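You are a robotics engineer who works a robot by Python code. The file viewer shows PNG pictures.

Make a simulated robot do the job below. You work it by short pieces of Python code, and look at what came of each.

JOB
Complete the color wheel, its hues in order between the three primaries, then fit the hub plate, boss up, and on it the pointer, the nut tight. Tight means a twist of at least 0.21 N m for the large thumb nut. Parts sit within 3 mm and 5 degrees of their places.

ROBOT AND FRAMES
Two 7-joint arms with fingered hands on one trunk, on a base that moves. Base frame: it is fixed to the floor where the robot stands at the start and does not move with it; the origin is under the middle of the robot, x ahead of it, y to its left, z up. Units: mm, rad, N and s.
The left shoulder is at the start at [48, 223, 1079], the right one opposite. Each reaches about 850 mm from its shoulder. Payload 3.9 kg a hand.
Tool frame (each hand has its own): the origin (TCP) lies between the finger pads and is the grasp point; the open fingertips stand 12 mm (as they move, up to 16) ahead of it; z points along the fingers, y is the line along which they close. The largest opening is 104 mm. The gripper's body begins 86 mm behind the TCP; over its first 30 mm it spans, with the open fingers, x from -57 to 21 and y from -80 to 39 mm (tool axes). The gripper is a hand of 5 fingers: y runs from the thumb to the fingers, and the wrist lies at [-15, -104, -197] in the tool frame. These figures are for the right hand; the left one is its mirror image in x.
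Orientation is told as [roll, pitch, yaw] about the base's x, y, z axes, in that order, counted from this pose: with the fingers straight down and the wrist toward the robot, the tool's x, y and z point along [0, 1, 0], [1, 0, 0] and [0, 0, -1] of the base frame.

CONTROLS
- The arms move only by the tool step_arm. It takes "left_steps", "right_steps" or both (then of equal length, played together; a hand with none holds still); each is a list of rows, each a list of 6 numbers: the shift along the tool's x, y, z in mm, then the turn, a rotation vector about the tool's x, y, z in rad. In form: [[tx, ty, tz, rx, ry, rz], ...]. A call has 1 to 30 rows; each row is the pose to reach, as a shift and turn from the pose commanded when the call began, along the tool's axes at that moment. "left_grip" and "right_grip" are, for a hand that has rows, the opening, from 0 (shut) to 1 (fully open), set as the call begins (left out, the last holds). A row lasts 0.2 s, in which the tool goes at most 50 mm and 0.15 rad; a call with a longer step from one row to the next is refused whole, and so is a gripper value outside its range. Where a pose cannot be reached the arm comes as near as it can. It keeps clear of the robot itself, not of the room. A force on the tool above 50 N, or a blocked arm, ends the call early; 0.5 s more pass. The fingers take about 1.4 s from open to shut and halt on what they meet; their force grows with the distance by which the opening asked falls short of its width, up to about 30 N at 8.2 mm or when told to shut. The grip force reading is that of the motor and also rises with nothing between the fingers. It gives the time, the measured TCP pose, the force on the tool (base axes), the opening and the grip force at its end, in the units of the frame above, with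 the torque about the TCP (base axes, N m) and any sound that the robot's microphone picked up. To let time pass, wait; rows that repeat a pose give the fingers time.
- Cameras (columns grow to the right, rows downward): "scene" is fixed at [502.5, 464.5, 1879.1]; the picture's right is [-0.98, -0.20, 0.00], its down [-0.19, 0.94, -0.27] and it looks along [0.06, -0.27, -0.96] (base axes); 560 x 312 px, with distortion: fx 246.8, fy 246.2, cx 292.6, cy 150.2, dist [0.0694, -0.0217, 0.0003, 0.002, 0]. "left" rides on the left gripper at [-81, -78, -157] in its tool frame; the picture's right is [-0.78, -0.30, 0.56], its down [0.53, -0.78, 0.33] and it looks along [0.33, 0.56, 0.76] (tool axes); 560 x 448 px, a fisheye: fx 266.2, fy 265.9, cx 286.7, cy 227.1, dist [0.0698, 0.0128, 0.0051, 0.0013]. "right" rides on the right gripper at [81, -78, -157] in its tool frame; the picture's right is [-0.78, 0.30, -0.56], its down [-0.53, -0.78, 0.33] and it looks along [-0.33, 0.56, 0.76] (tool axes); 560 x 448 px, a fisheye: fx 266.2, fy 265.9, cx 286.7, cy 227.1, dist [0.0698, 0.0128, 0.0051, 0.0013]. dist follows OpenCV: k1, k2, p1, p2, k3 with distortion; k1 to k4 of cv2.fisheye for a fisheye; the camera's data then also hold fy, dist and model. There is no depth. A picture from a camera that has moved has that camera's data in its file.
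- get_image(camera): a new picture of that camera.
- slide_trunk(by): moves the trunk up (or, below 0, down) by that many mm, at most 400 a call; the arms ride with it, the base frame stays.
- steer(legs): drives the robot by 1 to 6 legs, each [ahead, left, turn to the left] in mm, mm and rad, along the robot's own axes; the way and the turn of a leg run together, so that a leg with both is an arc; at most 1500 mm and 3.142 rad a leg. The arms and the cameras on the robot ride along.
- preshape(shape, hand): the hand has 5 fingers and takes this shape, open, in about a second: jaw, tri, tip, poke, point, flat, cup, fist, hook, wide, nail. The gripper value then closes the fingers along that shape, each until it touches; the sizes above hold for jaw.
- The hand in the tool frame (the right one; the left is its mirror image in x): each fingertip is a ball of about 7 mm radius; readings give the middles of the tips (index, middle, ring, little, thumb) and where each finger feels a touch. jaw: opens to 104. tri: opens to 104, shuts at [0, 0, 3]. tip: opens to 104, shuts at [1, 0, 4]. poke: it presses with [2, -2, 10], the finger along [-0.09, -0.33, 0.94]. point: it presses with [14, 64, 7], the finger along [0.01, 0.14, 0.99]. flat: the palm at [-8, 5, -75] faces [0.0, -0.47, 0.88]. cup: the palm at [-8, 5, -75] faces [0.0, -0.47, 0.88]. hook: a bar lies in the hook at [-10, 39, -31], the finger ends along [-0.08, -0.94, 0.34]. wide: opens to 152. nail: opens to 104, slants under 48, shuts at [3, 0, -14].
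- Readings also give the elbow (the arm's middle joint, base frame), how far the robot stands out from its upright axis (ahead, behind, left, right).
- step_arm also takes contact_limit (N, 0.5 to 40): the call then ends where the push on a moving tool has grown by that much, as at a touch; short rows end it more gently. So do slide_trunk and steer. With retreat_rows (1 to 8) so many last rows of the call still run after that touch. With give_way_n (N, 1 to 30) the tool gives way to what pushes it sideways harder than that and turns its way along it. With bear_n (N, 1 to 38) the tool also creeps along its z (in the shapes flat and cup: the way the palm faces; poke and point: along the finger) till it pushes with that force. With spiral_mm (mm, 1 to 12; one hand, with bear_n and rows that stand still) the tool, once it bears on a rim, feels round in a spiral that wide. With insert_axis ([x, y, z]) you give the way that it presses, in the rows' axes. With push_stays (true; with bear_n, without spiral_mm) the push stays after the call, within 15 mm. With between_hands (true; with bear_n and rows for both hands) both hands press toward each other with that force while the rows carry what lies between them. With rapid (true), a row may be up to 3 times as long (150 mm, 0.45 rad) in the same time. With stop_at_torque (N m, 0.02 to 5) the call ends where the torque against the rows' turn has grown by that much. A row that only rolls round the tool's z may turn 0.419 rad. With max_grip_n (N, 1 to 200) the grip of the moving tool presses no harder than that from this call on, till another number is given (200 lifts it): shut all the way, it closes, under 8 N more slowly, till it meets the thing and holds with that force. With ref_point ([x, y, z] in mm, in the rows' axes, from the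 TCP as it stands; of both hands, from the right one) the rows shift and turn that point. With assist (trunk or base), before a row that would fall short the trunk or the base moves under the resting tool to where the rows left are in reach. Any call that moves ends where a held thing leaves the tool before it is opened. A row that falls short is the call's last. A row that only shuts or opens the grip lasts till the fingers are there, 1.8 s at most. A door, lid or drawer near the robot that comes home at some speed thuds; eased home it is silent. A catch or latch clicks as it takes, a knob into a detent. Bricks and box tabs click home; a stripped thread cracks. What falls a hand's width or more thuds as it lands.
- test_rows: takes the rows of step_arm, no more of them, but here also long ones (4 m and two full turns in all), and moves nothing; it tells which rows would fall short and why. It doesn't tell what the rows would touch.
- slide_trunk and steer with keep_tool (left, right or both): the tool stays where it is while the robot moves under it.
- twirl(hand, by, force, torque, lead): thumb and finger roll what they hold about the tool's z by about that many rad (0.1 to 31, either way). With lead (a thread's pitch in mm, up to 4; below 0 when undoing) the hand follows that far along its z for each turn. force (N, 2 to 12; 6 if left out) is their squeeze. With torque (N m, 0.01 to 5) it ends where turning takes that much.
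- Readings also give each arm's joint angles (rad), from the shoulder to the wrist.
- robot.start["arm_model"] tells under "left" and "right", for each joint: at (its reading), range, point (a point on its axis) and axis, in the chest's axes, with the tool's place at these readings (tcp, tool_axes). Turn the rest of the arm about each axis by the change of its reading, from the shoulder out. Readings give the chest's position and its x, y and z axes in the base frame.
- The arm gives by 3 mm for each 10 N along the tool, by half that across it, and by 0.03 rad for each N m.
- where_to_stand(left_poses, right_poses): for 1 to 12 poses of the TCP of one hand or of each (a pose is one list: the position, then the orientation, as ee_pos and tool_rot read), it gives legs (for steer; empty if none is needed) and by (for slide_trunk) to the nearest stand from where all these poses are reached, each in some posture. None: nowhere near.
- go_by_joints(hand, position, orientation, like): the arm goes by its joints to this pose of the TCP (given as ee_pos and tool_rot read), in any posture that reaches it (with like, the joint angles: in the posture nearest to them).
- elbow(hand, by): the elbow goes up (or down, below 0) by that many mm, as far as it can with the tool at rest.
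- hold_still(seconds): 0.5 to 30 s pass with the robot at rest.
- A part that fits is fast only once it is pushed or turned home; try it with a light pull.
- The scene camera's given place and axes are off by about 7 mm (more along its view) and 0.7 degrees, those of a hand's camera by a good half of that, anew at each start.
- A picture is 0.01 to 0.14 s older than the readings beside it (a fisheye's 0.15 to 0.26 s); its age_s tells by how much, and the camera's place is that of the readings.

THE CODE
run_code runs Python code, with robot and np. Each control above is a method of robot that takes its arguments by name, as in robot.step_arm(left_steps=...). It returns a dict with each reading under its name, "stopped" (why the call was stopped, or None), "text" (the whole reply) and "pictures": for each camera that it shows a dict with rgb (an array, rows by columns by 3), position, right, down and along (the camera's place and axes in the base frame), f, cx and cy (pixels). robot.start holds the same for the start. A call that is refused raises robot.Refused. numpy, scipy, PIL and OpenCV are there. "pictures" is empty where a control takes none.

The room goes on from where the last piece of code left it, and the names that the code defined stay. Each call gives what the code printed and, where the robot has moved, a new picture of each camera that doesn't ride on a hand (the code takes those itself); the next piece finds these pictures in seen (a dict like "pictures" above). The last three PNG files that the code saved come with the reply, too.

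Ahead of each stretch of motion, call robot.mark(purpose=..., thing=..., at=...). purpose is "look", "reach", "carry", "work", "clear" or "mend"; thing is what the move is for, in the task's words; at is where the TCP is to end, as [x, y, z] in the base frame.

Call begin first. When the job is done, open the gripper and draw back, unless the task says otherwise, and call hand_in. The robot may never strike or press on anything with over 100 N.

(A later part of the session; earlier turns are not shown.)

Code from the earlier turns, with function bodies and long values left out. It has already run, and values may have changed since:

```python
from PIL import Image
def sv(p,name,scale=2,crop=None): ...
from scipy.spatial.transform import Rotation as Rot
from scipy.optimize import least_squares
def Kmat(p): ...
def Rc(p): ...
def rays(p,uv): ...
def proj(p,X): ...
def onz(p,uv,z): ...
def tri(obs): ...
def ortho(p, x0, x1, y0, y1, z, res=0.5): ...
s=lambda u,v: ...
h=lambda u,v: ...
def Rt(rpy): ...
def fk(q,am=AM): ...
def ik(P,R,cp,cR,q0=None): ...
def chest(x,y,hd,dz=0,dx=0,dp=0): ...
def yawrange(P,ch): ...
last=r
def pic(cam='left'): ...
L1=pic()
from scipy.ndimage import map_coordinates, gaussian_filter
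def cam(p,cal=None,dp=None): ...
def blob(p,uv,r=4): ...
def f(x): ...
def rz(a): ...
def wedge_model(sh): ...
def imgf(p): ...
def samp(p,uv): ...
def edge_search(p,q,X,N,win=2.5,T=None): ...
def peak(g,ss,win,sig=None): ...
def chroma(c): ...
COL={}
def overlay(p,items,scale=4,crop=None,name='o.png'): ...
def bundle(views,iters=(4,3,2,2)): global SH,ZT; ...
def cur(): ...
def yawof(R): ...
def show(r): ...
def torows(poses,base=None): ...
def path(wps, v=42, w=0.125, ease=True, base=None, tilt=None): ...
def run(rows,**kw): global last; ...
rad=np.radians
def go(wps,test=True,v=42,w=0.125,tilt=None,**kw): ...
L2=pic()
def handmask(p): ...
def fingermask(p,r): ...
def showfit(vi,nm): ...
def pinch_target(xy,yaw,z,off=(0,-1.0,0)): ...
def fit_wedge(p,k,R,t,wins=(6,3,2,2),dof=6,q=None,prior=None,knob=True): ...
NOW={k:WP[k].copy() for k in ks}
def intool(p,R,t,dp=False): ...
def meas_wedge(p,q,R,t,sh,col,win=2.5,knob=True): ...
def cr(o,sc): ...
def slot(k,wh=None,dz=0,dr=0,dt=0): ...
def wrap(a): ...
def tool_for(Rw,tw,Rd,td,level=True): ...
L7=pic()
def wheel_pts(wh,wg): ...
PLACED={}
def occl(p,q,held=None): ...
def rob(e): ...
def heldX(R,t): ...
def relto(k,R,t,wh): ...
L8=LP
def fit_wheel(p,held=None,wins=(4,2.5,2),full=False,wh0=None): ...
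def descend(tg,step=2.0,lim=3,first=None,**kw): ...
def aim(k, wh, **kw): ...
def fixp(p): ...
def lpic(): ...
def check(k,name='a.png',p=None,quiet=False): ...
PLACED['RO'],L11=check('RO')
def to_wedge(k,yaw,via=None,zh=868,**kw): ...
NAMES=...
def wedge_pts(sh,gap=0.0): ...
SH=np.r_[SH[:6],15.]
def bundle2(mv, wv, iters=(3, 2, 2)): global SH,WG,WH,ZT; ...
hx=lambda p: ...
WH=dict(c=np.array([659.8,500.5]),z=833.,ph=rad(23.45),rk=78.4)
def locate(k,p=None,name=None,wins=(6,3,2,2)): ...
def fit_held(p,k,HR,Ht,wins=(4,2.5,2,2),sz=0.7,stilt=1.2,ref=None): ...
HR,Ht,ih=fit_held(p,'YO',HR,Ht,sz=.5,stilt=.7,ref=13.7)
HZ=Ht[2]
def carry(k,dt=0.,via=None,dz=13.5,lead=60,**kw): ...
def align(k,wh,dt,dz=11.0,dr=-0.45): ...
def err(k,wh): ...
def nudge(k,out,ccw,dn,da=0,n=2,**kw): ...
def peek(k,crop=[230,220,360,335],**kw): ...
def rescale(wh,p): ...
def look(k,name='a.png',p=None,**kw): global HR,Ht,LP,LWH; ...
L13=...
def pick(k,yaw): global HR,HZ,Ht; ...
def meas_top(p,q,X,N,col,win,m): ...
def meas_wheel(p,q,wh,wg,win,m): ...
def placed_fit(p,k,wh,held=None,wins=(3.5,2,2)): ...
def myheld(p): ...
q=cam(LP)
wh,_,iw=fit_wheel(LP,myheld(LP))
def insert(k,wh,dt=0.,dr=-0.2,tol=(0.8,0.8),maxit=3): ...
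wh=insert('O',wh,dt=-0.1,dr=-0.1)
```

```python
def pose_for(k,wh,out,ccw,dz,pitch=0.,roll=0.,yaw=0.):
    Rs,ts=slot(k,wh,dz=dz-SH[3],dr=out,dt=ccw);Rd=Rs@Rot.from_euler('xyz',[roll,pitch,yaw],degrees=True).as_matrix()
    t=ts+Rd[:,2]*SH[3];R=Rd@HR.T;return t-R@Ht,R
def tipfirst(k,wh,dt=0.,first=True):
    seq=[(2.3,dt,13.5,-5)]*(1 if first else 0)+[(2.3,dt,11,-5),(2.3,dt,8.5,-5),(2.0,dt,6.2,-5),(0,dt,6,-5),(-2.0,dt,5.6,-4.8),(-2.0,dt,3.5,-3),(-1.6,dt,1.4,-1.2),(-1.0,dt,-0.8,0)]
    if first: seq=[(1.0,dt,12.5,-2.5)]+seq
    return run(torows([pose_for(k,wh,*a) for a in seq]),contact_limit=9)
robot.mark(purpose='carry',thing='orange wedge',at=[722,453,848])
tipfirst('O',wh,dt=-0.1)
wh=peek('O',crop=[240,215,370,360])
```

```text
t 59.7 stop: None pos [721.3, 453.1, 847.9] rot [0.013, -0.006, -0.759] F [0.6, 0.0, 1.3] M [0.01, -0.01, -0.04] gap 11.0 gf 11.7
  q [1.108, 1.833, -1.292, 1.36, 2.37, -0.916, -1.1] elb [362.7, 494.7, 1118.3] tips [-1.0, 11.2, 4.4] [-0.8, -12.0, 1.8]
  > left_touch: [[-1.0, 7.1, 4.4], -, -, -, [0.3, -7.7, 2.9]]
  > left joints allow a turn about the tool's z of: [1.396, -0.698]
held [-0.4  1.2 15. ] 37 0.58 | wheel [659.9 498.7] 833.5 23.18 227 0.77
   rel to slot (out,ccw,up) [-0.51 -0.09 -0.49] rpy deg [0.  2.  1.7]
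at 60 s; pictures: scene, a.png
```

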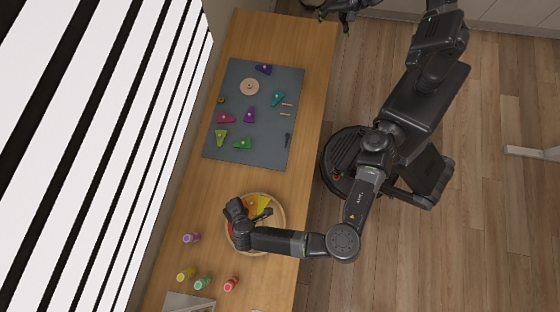

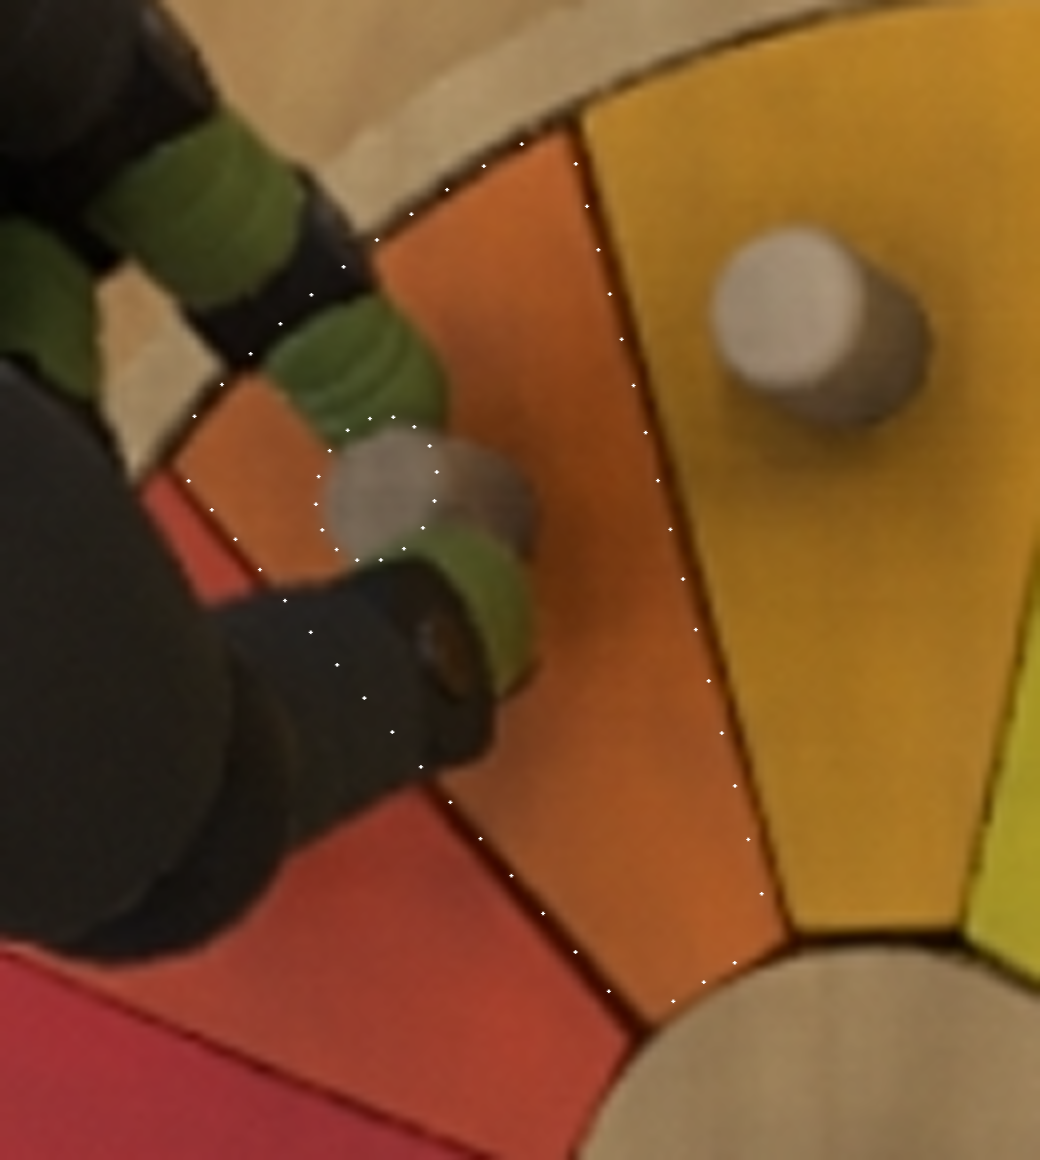

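```python
robot.mark(purpose='clear',thing='orange wedge',at=[721,453,880])
run([[0]*6],left_grip=0.29)
PLACED['O']=np.array([-0.8,-0.3,0.])
p=lpic();sv(p,'a.png',4,(200,170,460,400))
def reach(xy,z,yaw):
    p0,Rb=cur();rows=path([[p0[0],p0[1],900,yawof(Rb)],[*xy,890,rad(yaw)],[*xy,z,rad(yaw)]],v=90,w=.25)
    t=robot.test_rows(left_steps=rows)['text'];return 'ok' if 'every row is in reach' in t else t.split('left fingertips')[0].replace('\n',' | ')[:420]
for k,ys in (('YG',(69,50,30,0,-60)),('RV',(-19,0,-40)),('BV',(27,0,-20)),('BG',(74,44))):
    for y in ys: print(k,y,reach(NOW[k][:2],833,y))
for y in (0,-20,-40): print('nut',y,reach((940,-5),822,y))
```

```text
t 61.4 stop: None pos [721.2, 452.7, 847.5] rot [0.013, -0.006, -0.759] F [0.0, -0.2, -0.1] M [0.0, 0.03, -0.03] gap 31.4 gf 0.1
  q [1.108, 1.833, -1.292, 1.36, 2.37, -0.916, -1.1] elb [362.7, 494.7, 1118.3] tips [-0.1, 22.2, 3.9] [0.1, -22.7, 3.0]
  > left_mean force: [-0.02, 0.05, 0.34]
  > left joints allow a turn about the tool's z of: [1.396, -0.698]
YG 69 ok
YG 50 ok
YG 30 ok
YG 0 ok
YG -60 ok
RV -19 ok
RV 0 ok
RV -40 ok
BV 27 ok
BV 0 ok
BV -20 ok
BG 74 ok
BG 44 ok
nut 0 ok
nut -20 ok
nut -40 ok
at 61 s; pictures: scene, a.png
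```

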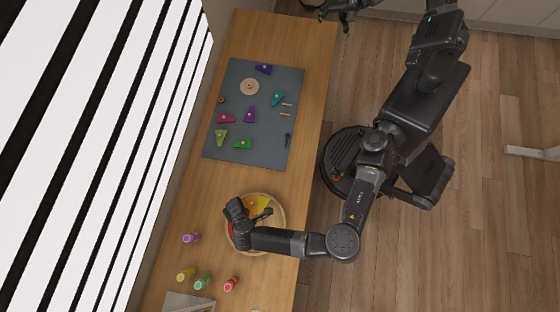

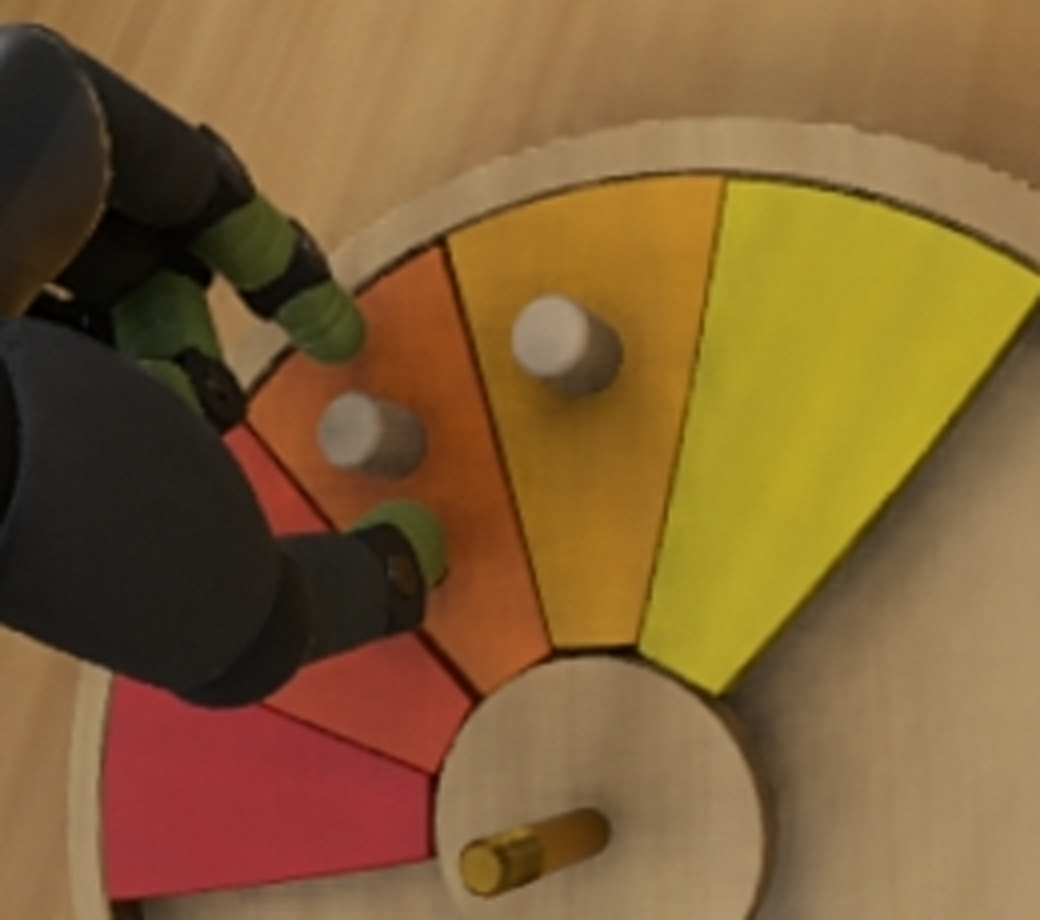

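```python
print('back edge',onz(cam(L1),[h(865,50),h(700,290),h(415,672)],809).round(), onz(cam(L2),[h(640,145),h(1080,38),h(300,285)],809).round())
WH['c']=np.array([660.3,499.2]);WH['ph']=rad(23.2)
def carry(k,start,via=None,lead=60,**kw):
    P_,R_=pose_for(k,WH,*start);yaw=yawof(R_);tilt=Rot.from_matrix(R_@Rt([0,0,yaw]).T).as_rotvec();tg=[*P_,yaw];p0,Rb=cur();y0=yawof(Rb)
    robot.mark(purpose='carry',thing=NAMES[k]+' wedge',at=[*np.round(slot(k)[1][:2]),847])
    last_=np.array(via[-1][:2]) if via else p0[:2];first_=np.array(via[0][:2]) if via else P_[:2]
    e0=(first_-p0[:2])/np.linalg.norm(first_-p0[:2]);e=(P_[:2]-last_)/np.linalg.norm(P_[:2]-last_);dy=yaw-y0
    vv=[[v[0],v[1],v[2],y0+dy*v[3]] for v in (via or [])]
    wps=[[*(p0[:2]+e0*2),p0[2]+24,y0],[*(p0[:2]+e0*60),900,y0+dy*.13]]+vv+[[*(P_[:2]-e*lead),908,yaw-dy*.08],[*(P_[:2]-e*4),P_[2]+22,yaw],tg]
    print(np.round(tg,2),np.degrees(tilt).round(1));return go(wps,tilt=tilt,**kw)
def side_start(sg): return (-2.5,2.5*sg,15.5,5)
def sidein(k,wh,sg):
    # sg: +1 when the free side is counter-clockwise
    seq=[(-2.5,2.5,13,5),(-2.5,2.5,10.3,5),(-2.5,2.5,7.6,5),(-2.0,2.2,5.3,5),(0,1.6,5,5),(1.5,1.2,4.8,4.8),(1.5,1.2,3,2.8),(1.4,1.0,1.2,.8),(1.1,-.6,.4,0),(.9,-2.0,.2,0),(.7,-1.8,-.7,0)]
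    return run(torows([pose_for(k,wh,a[0],a[1]*sg,a[2],a[3]) for a in seq]),contact_limit=9)
if to_wedge('YG',rad(55)) and pick('YG',rad(55)):
    if carry('YG',side_start(-1)):
        wh=look('YG',ref=HZ,name='b.png')
```

```text
back edge [[1017. -534.  809.]
 [1004. -148.  809.]
 [1009.  367.  809.]] [[1004.  270.  809.]
 [1010.  -31.  809.]
 [1019.  841.  809.]]
t 66.2 stop: None pos [906.7, 166.1, 866.1] rot [0.002, 0.003, 0.956] F [0.2, -0.1, 0.5] M [-0.01, 0.03, 0.0] gap 31.4 gf 0.1
  q [1.326, 0.663, -0.817, 1.084, 0.384, -1.819, 1.421] elb [586.8, 250.9, 990.4] tips [-0.1, 22.2, 3.9] [0.1, -22.7, 3.0]
  > left joints allow a turn about the tool's z of: [2.269, -0.698]
YG at [906.3 167.2 816.8] in tool [ 0.9  0.8 49.3] 62 0.34 [0.08 0.24 0.46 0.32]
t 67.6 stop: None pos [903.6, 167.6, 833.9] rot [0.005, 0.004, 0.965] F [1.0, -0.7, 0.1] M [-0.03, 0.01, 0.0] gap 31.4 gf 0.1
  q [1.262, 0.663, -0.81, 1.087, 0.374, -1.777, 1.457] elb [583.1, 253.2, 975.7] tips [-0.1, 22.2, 3.9] [0.1, -22.7, 3.0]
  > left joints allow a turn about the tool's z of: [2.269, -0.698]
YG at [905.6 166.5 816. ] in tool [-2.3  0.3 17.9] 58 0.53 [0.09 0.25 0.44 0.36]
t 68.1 stop: None pos [904.2, 167.5, 831.0] rot [0.008, 0.006, 0.966] F [-0.1, 0.0, 0.0] M [-0.01, -0.03, 0.02] gap 31.4 gf 0.1
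  q [1.26, 0.66, -0.812, 1.077, 0.372, -1.768, 1.457] elb [582.6, 251.1, 973.6] tips [-0.1, 22.2, 3.9] [0.1, -22.7, 3.0]
  > left joints allow a turn about the tool's z of: [2.269, -0.698]
YG at [906.3 166.3 815.8] in tool [-2.5  0.3 15.1] 56 0.43 [0.08 0.24 0.41 0.38]
t 69.4 stop: None pos [904.3, 167.5, 831.2] rot [0.006, 0.0, 0.966] F [-0.8, -0.8, -0.1] M [0.02, 0.05, -0.01] gap 8.5 gf 12.0
  q [1.26, 0.66, -0.812, 1.077, 0.372, -1.768, 1.459] elb [582.6, 251.1, 973.6] tips [-0.6, 11.1, 3.8] [-0.4, -11.8, 3.4]
  > left_mean force: [0.06, -0.04, 0.0]
  > left_touch: [[-0.7, 6.8, 4.0], -, -, -, [0.0, -7.2, 3.3]]
  > left joints allow a turn about the tool's z of: [2.269, -0.698]
held [-1.3  0.5 13.4] [ 0.004  0.004 -1.   ] 38 0.36 HZ 13.59
[6.1127e+02 4.3997e+02 8.6206e+02 1.8000e-01] [ 4.2 -3.2  0.1]
t 72.9 stop: None pos [608.8, 445.1, 857.2] rot [0.059, -0.071, 0.173] F [-0.2, -0.1, -0.3] M [0.0, -0.02, 0.04] gap 7.1 gf 11.5
  q [1.005, 2.306, -1.428, 2.183, 0.944, -0.471, 1.054] elb [240.3, 476.9, 1210.1] tips [-0.6, 11.1, 3.8] [-0.4, -11.8, 3.4]
  > left_touch: [[-1.1, 7.0, 3.7], -, -, -, [0.1, -6.9, 2.8]]
  > left joints allow a turn about the tool's z of: [0.175, -2.269]
held [-1.3  0.9 13.3] 45 0.58 | wheel [660.1 498.9] 833.5 22.56 209 0.69
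   rel to slot (out,ccw,up) [-5.69 -6.48 10.56] rpy deg [-0.7  4.6 -1. ]
at 73 s; pictures: scene, a.png, b.png
```

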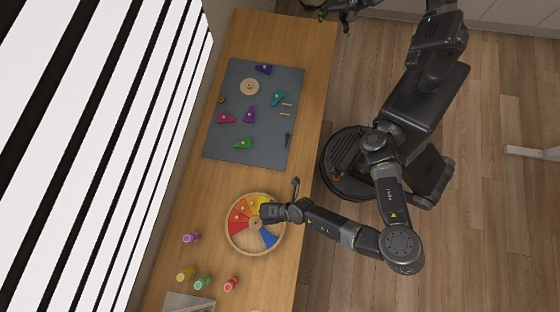

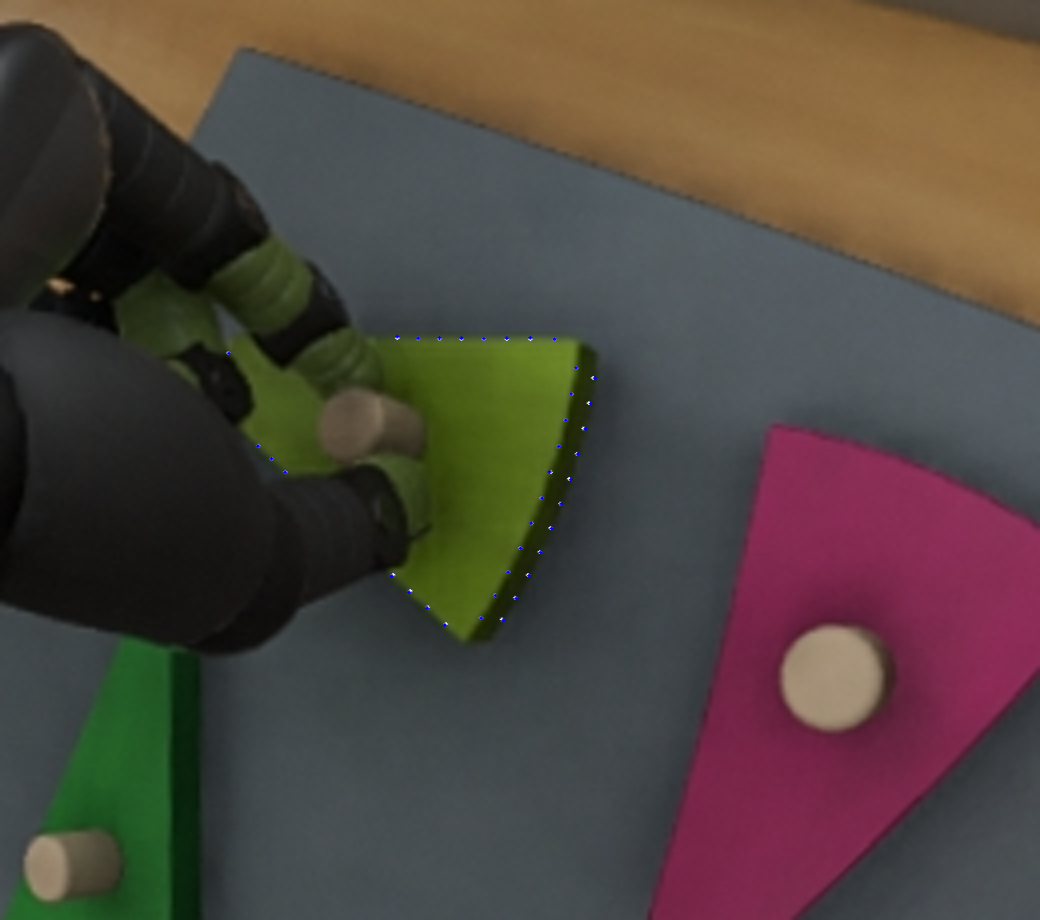

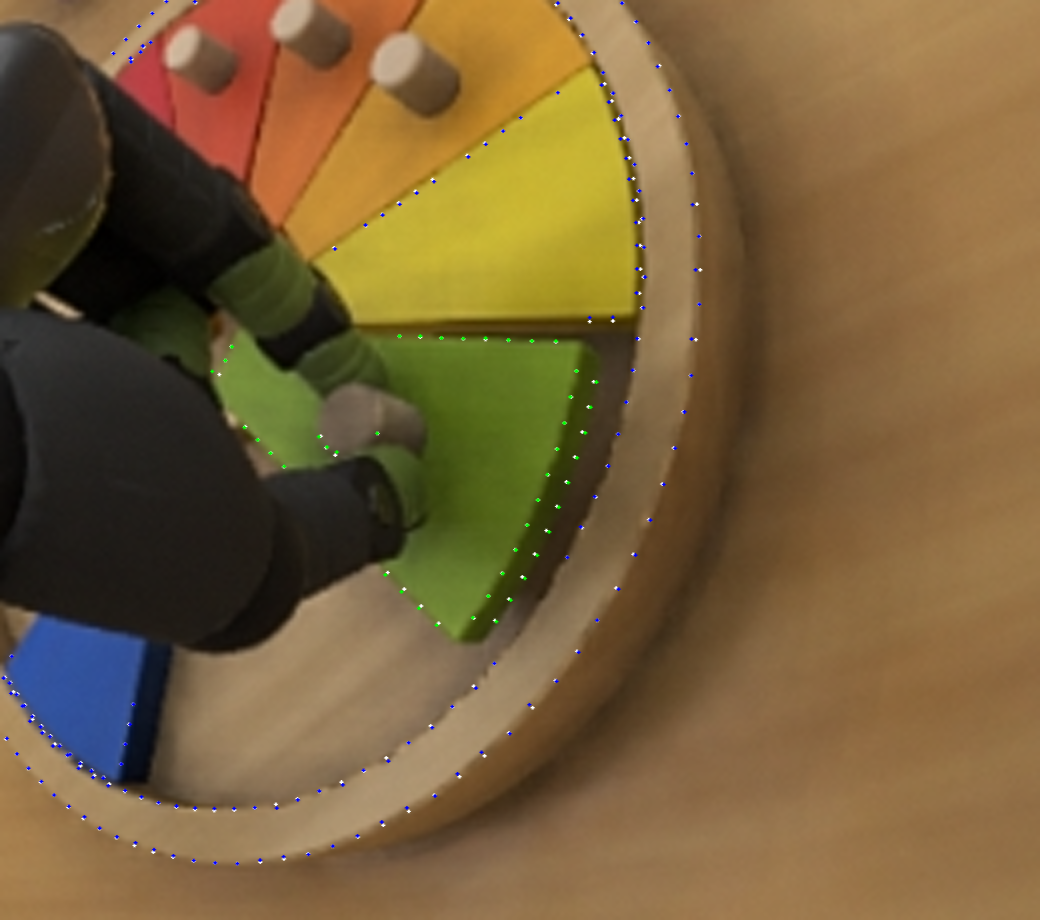

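```python
HZ=14.9
wh=look('YG',ref=HZ,name=None,p=LP)
def sidein(k,wh,sg):
    d0=err(k,wh)[0];zs=[z for z in np.linspace(d0[2],5.3,max(int(np.ceil((d0[2]-5.3)/2.8)),2)+1)[1:]]
    seq=[(-2.5,2.5,z,5) for z in zs[:-1]]+[(-2.0,2.2,5.3,5),(0,1.6,5,5),(1.5,1.2,4.8,4.8),(1.5,1.2,3,2.8),(1.4,1.0,1.2,.8),(1.1,-.6,.4,0),(.9,-2.0,.2,0),(.7,-1.8,-.7,0)]
    return run(torows([pose_for(k,wh,a[0],a[1]*sg,a[2],a[3]) for a in seq]),contact_limit=9)
sidein('YG',wh,-1)
wh=peek('YG',crop=[240,215,370,360])
```

```text
held [-0.8  1.5 14.6] 45 0.66 | wheel [660.1 498.9] 833.5 22.56 210 0.69
   rel to slot (out,ccw,up) [-6.59 -6.43  9.4 ] rpy deg [-0.7  5.1 -0.7]
t 74.8 stop: stopped in row 6 (left hand): the force on the tool changed by as much as was asked; the commanded pose now lies on the row's line, as far along as the tool got pos [610.2, 436.3, 855.9] rot [0.04, -0.075, 0.192] F [1.3, 2.1, 1.9] M [0.03, -0.03, -0.02] gap 7.5 gf 12.2
  q [1.026, 2.299, -1.429, 2.201, 0.923, -0.499, 1.101] elb [243.0, 478.5, 1201.9] tips [-2.6, 11.0, 3.8] [-0.2, -10.2, 3.5]
  > left_touch: [[-1.1, 8.1, 4.6], -, -, -, [-1.4, -6.7, 3.6]]
  > left joints allow a turn about the tool's z of: [6.283, -2.269]
  > stopped in row 6 (left hand): the force on the tool changed by as much as was asked; the commanded pose now lies on the row's line, as far along as the tool got
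held [-1.1  2.7 14.6] 44 0.71 | wheel [661.2 498.2] 833.8 22.86 192 0.66
   rel to slot (out,ccw,up) [-0.92 -0.34  8.13] rpy deg [ 0.4  3.4 -1.2]
at 75 s; pictures: scene, a.png
```

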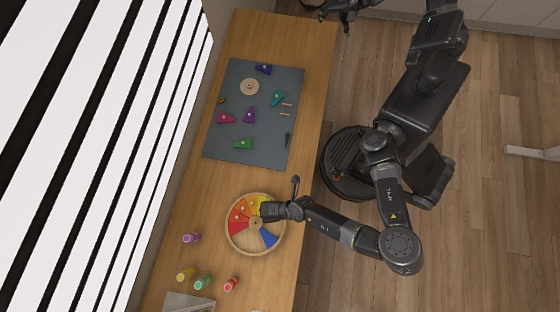

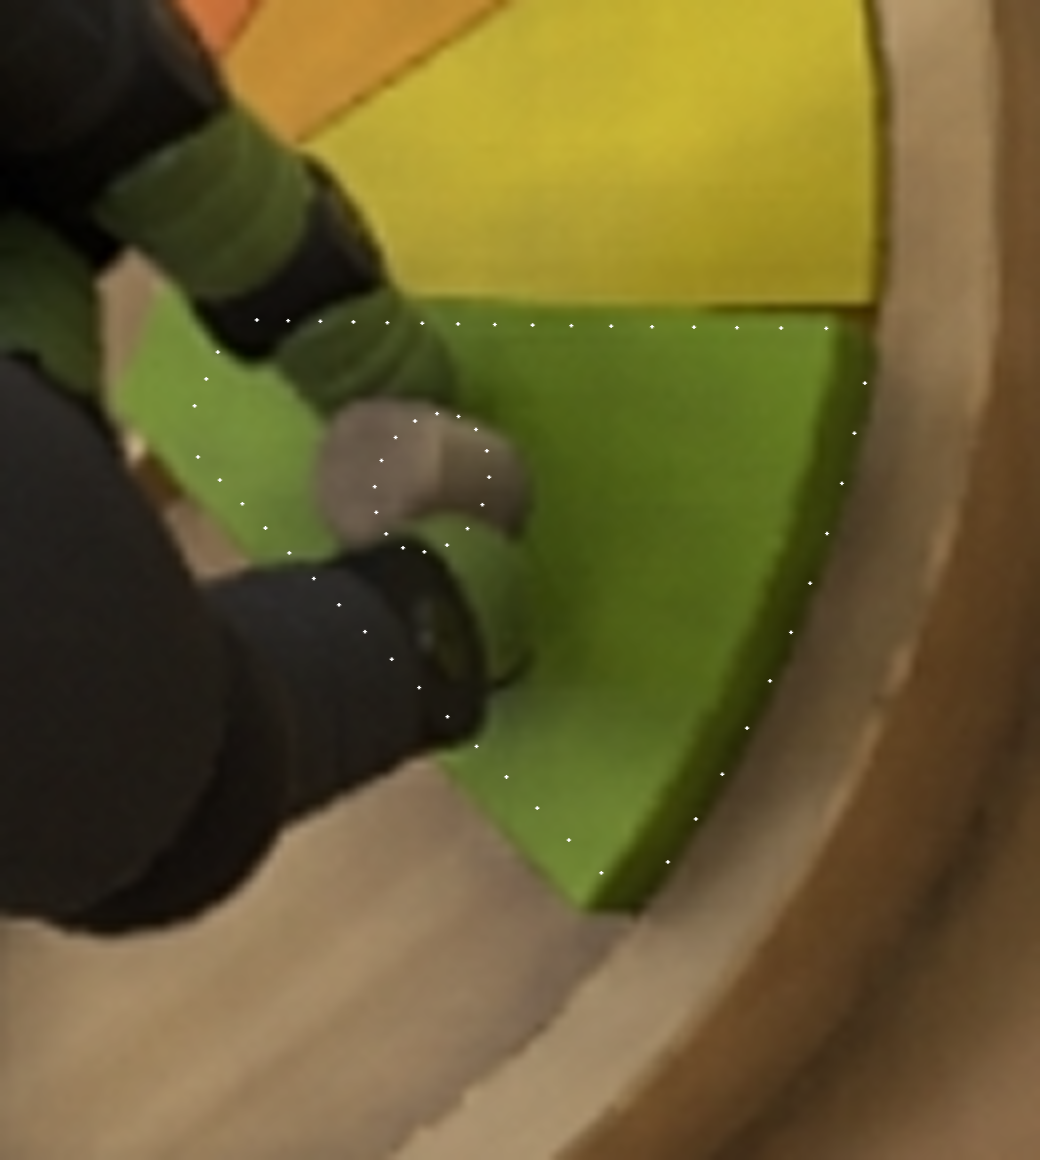

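```python
print(last['text'][-900:])
p=LP;Rr=Rt(p['rpy'])
for sz,ref in ((3,14),(0.3,13.3),(0.3,12)):
    a,b,ih=fit_held(p,'YG',HR,Ht,stilt=5,ref=ref,sz=sz);print(b.round(1),a[:,2].round(3),[x.round(1) for x in relto('YG',Rr@a,p['tcp']+Rr@b,wh)],ih['n'],ih['rms'],ih['sd'])
a,b,ih=fit_held(p,'YG',HR,Ht,stilt=5,ref=14,sz=3)
overlay(p,[(proj(cam(p),heldX(Rr@a,p['tcp']+Rr@b)),(0,0,255)),(ih['u'],(255,0,0))],8,crop=[240,235,370,345],name='a.png')
sv(pic('scene'),'s.png',10,(215,180,315,265))
```

```text
-261.2, 1081.5]
right_tool_rot: [-0.002, -0.001, -0.413]
right_force: [0.8, 0.7, 0.0]
right_moment: [0.02, 0.02, -0.01]
right_finger_gap: 103.6
right_finger_force: 0.0
right_shape: jaw
right_fingertips: [[5.6, 58.0, 3.3], [-10.4, 58.6, 3.5], [-27.1, 59.2, -0.3], [-42.8, 57.7, -18.9], [0.3, -58.5, 2.2]]
right_joint angles: [2.421, 0.649, -1.658, 2.065, 1.599, -1.506, 1.412]
right_elbow: [217.7, -478.0, 1254.3]
left joints allow a turn about the tool's z of: [6.283, -2.269]
trunk travel left (down, up): [-197.0, 194.0]
robot x, y, heading: [146.2, -7.4, -0.413]
stands out: [501.0, 417.0, 649.0, 468.0]
chest position: [153.5, -6.9, 1079.8]
chest axes: [[0.9071, -0.3989, -0.1345], [0.4024, 0.9155, -0.0015], [0.1237, -0.0528, 0.9909]]
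stopped in row 6 (left hand): the force on the tool changed by as much as was asked; the commanded pose now lies on the row's line, as far along as the tool got
[-2.5  1.4 11.2] [ 0.017  0.05  -0.999] [array([ 1.5, -0.3, 11.3]), array([-0. ,  1.9, -1.2])] 43 0.51 [0.35 0.34 0.75 1.2  1.05 0.63]
[-1.7  2.2 13.1] [ 0.007  0.039 -0.999] [array([ 0.1, -0.3,  9.5]), array([-0.1,  2.8, -1.1])] 44 0.59 [0.17 0.18 0.28 1.04 0.99 0.65]
[-2.2  1.6 11.9] [ 0.015  0.045 -0.999] [array([ 1. , -0.3, 10.6]), array([ 0.1,  2.2, -1.2])] 43 0.51 [0.17 0.18 0.28 1.09 1.03 0.65]
at 75 s; pictures: a.png, s.png
```

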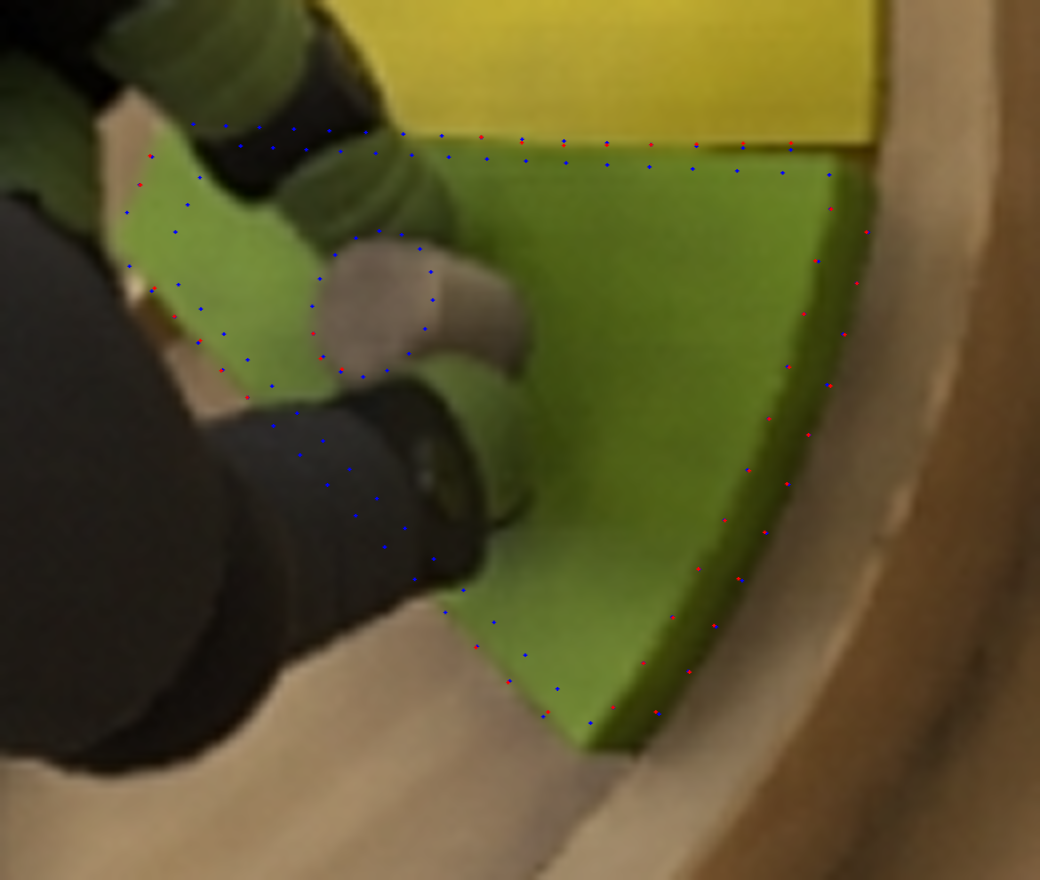

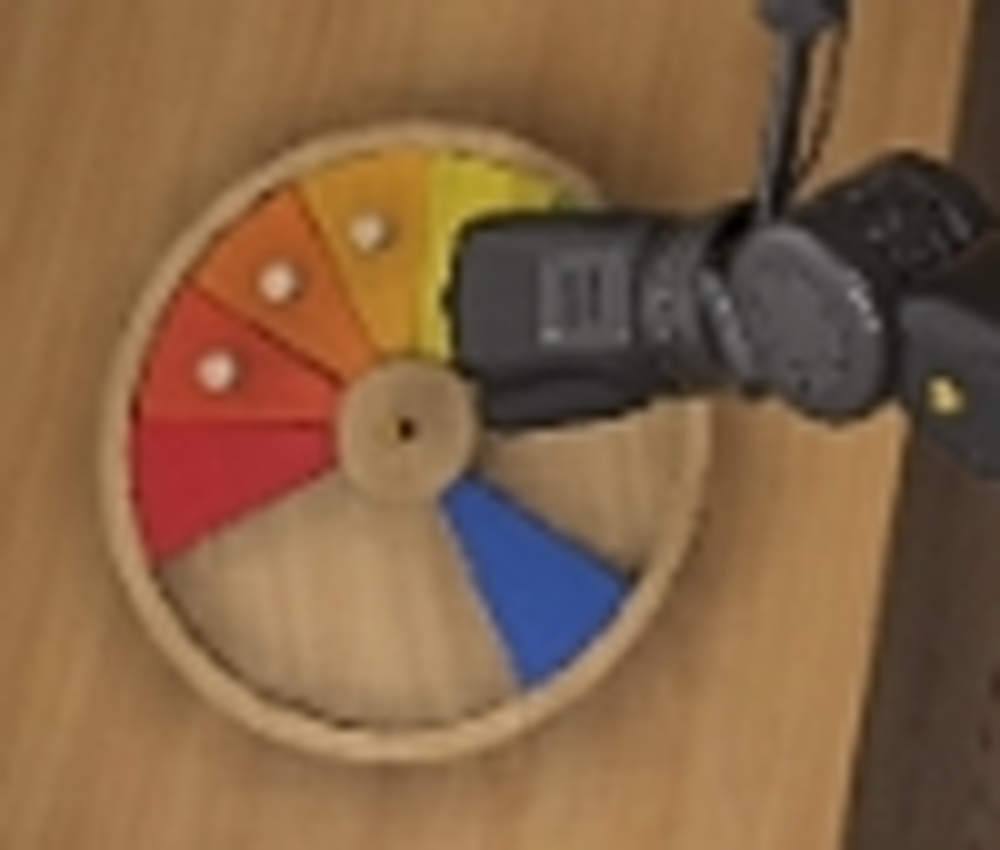

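```python
HZ=12.0
wh=look('YG',ref=HZ,name=None,p=LP,stilt=5)
robot.mark(purpose='mend',thing='yellow-green wedge',at=[613,438,846])
def seqrun(k,wh,seq,lim=9,sg=1): return run(torows([pose_for(k,wh,a[0],a[1]*sg,a[2],a[3]) for a in seq]),contact_limit=lim)
seqrun('YG',wh,[(-1.5,1.8,11.2,3.5),(-3.8,2.8,10,5),(-3.8,2.8,7.8,5),(-3.5,2.6,5.6,5)],sg=-1,lim=6)
wh=peek('YG',crop=[240,215,370,360])
```

```text
held [-2.2  1.6 11.9] 43 0.51 | wheel [661.2 498.2] 833.8 22.86 192 0.66
   rel to slot (out,ccw,up) [ 1.02 -0.33 10.67] rpy deg [ 0.1  2.3 -1.2]
t 76.5 stop: None pos [609.6, 439.9, 848.9] rot [0.067, -0.108, 0.21] F [0.3, 0.9, 1.3] M [-0.01, -0.03, -0.02] gap 7.9 gf 12.3
  q [1.107, 2.285, -1.491, 2.224, 0.787, -0.56, 1.18] elb [235.9, 483.4, 1187.6] tips [-1.9, 11.2, 4.0] [-2.2, -11.1, 3.1]
  > left_touch: [[-1.7, 7.6, 3.4], -, -, -, [-1.9, -6.5, 3.2]]
  > left joints allow a turn about the tool's z of: [6.283, -2.094]
held [-3.7  1.4 11.8] 30 0.72 | wheel [659.7 497.1] 832.2 22.92 196 0.67
   rel to slot (out,ccw,up) [-2.56 -1.37  4.28] rpy deg [1.9 5.  5.1]
at 77 s; pictures: scene, a.png
```

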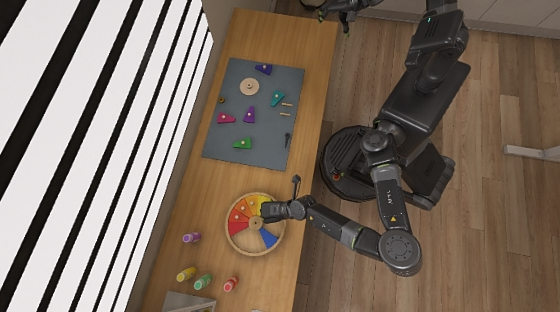

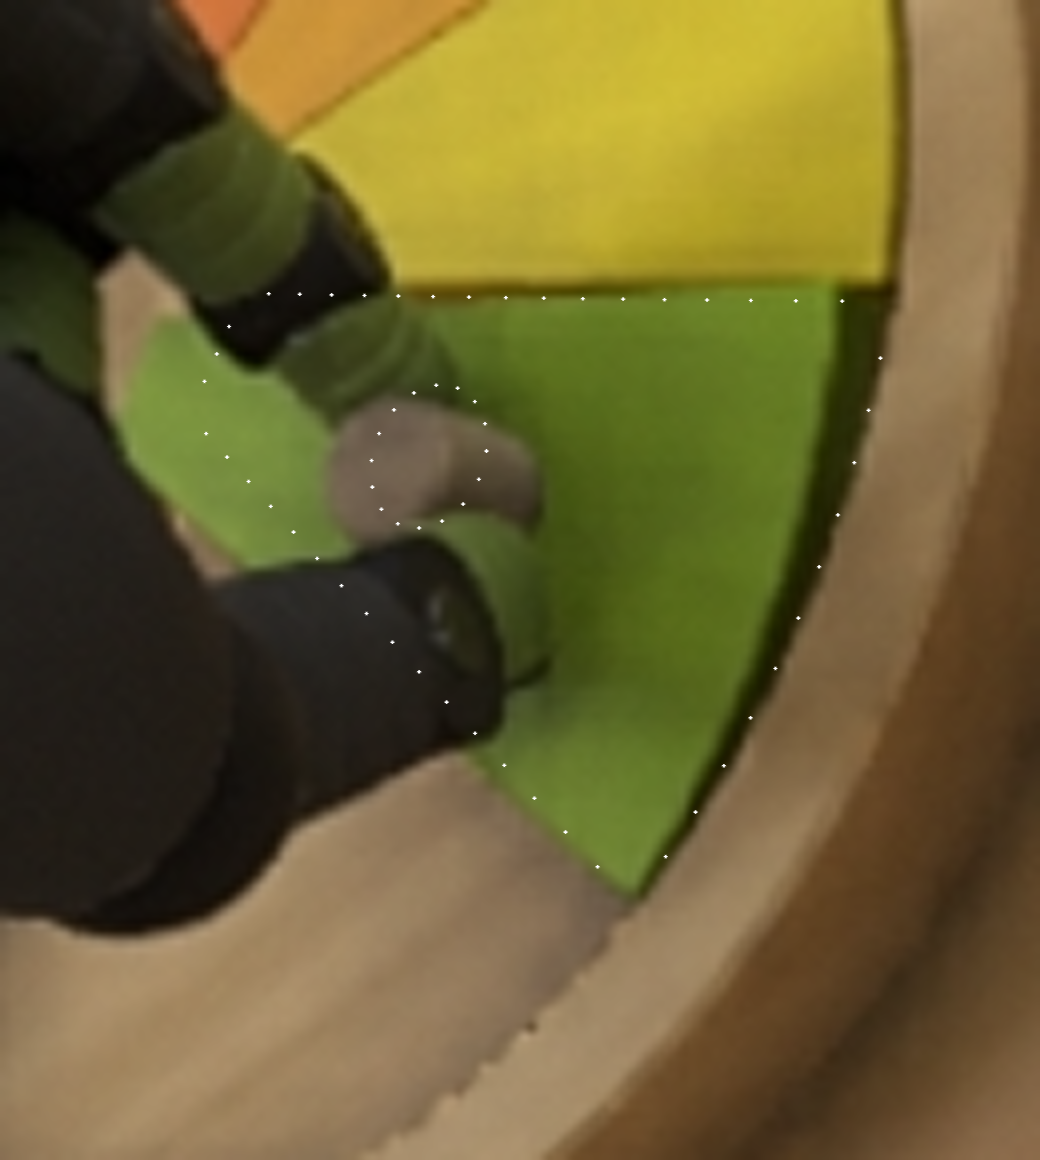

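```python
robot.mark(purpose='carry',thing='yellow-green wedge',at=[613,438,845])
seqrun('YG',wh,[(-1.2,1.8,5.4,5),(0.5,1.5,5.2,5),(1.6,1.2,4.8,4.8),(1.6,1.2,3,2.8),(1.5,1.0,1.2,.8),(1.2,0.2,-.3,0)],sg=-1)
wh=peek('YG',crop=[240,215,370,360])
```

```text
t 78.3 stop: None pos [612.5, 439.0, 846.7] rot [0.027, -0.021, 0.127] F [2.2, 3.1, -0.1] M [-0.01, 0.02, 0.02] gap 8.0 gf 12.6
  q [0.89, 2.285, -1.389, 2.142, 1.059, -0.38, 0.979] elb [262.1, 470.7, 1222.9] tips [-2.3, 12.4, 3.9] [-1.4, -10.5, 2.8]
  > left_touch: [[-2.1, 8.7, 4.1], -, -, -, [-1.4, -6.3, 2.8]]
  > left joints allow a turn about the tool's z of: [0.175, -2.269]
held [-2.9  0.7 11.7] 29 0.7 | wheel [661.3 498.3] 833.5 23.0 190 0.68
   rel to slot (out,ccw,up) [-0.03 -0.96  0.95] rpy deg [-0.6  2.2  0.1]
at 78 s; pictures: scene, a.png
```

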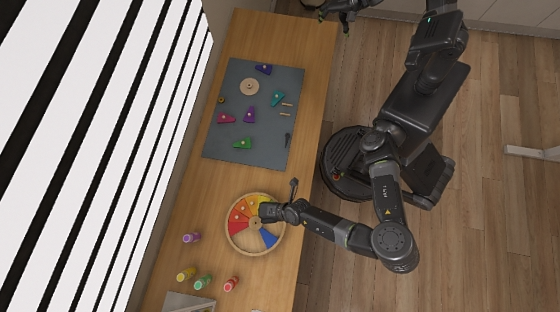

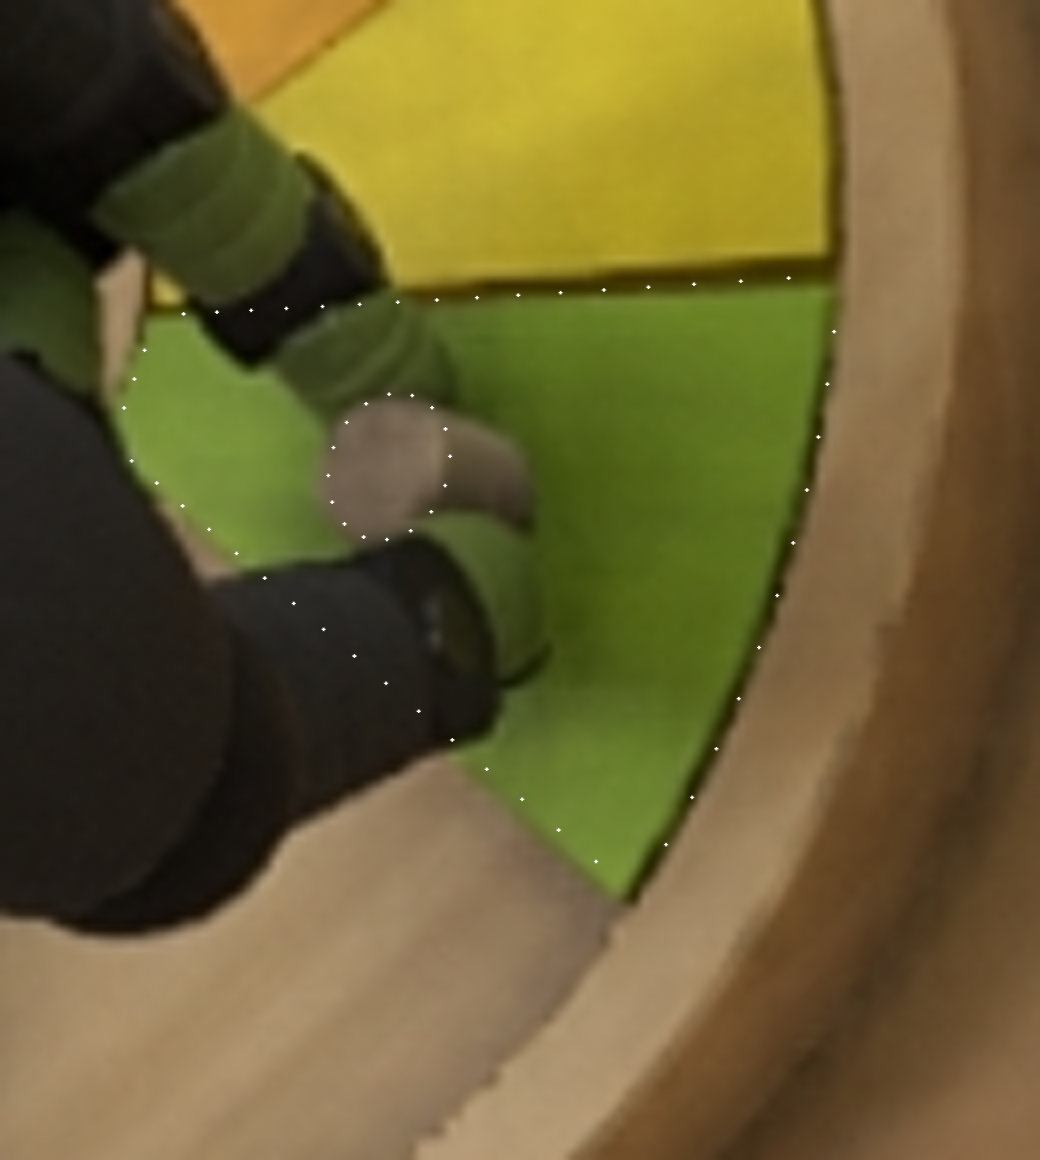

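```python
nudge('YG',-1.0,2.3,1.2,n=2)
wh=peek('YG',crop=[240,215,370,360])
def release(k):
    robot.mark(purpose='clear',thing=NAMES[k]+' wedge',at=[*np.round(cur()[0][:2]),880])
    run([[0]*6],left_grip=0.29);p=lpic();PLACED[k]=np.zeros(3)
    wh,_,iw=fit_wheel(p);PLACED[k],U=placed_fit(p,k,wh);R,t=slot(k,wh,dr=PLACED[k][0],dt=PLACED[k][1])
    overlay(p,[(proj(cam(p),heldX(R@rz(PLACED[k][2]),t)[np.r_[0:46,92:108]]),(255,255,255))],5,crop=[210,190,400,380],name='b.png');return p
p=release('YG')
```

```text
t 79.2 stop: None pos [611.8, 438.1, 845.7] rot [0.027, -0.023, 0.129] F [0.4, 2.3, 1.1] M [-0.05, -0.02, 0.02] gap 6.8 gf 12.2
  q [0.894, 2.278, -1.388, 2.138, 1.056, -0.386, 0.983] elb [264.7, 474.1, 1221.7] tips [-4.2, 11.3, 3.5] [-1.4, -10.5, 2.8]
  > left_touch: [[-2.2, 6.7, 4.0], -, -, -, [-1.2, -6.0, 3.3]]
  > left joints allow a turn about the tool's z of: [0.175, -2.269]
held [-2.3  1.  11.7] 31 0.79 | wheel [660.  498.7] 833.9 22.94 188 0.7
   rel to slot (out,ccw,up) [-0.69  0.48  0.4 ] rpy deg [ 1.1  4.3 -0.9]
t 80.8 stop: None pos [613.3, 436.0, 844.2] rot [0.026, -0.021, 0.128] F [-0.3, -0.6, 1.3] M [-0.01, 0.02, 0.03] gap 36.6 gf 0.1
  q [0.892, 2.274, -1.388, 2.14, 1.056, -0.386, 0.984] elb [263.2, 469.9, 1219.4] tips [-0.1, 22.9, 4.3] [0.1, -27.6, 2.0]
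  > left_mean force: [0.43, 0.92, 1.46]
  > left_touch: [-, -, -, -, [-4.3, -31.7, 11.9]]
  > left joints allow a turn about the tool's z of: [0.175, -2.269]
   YG out,ccw,deg [-0.37 -0.38] -1.6 n 24 rms 0.58 sd [0.11 0.11 0.53]
at 81 s; pictures: scene, a.png, b.png
```

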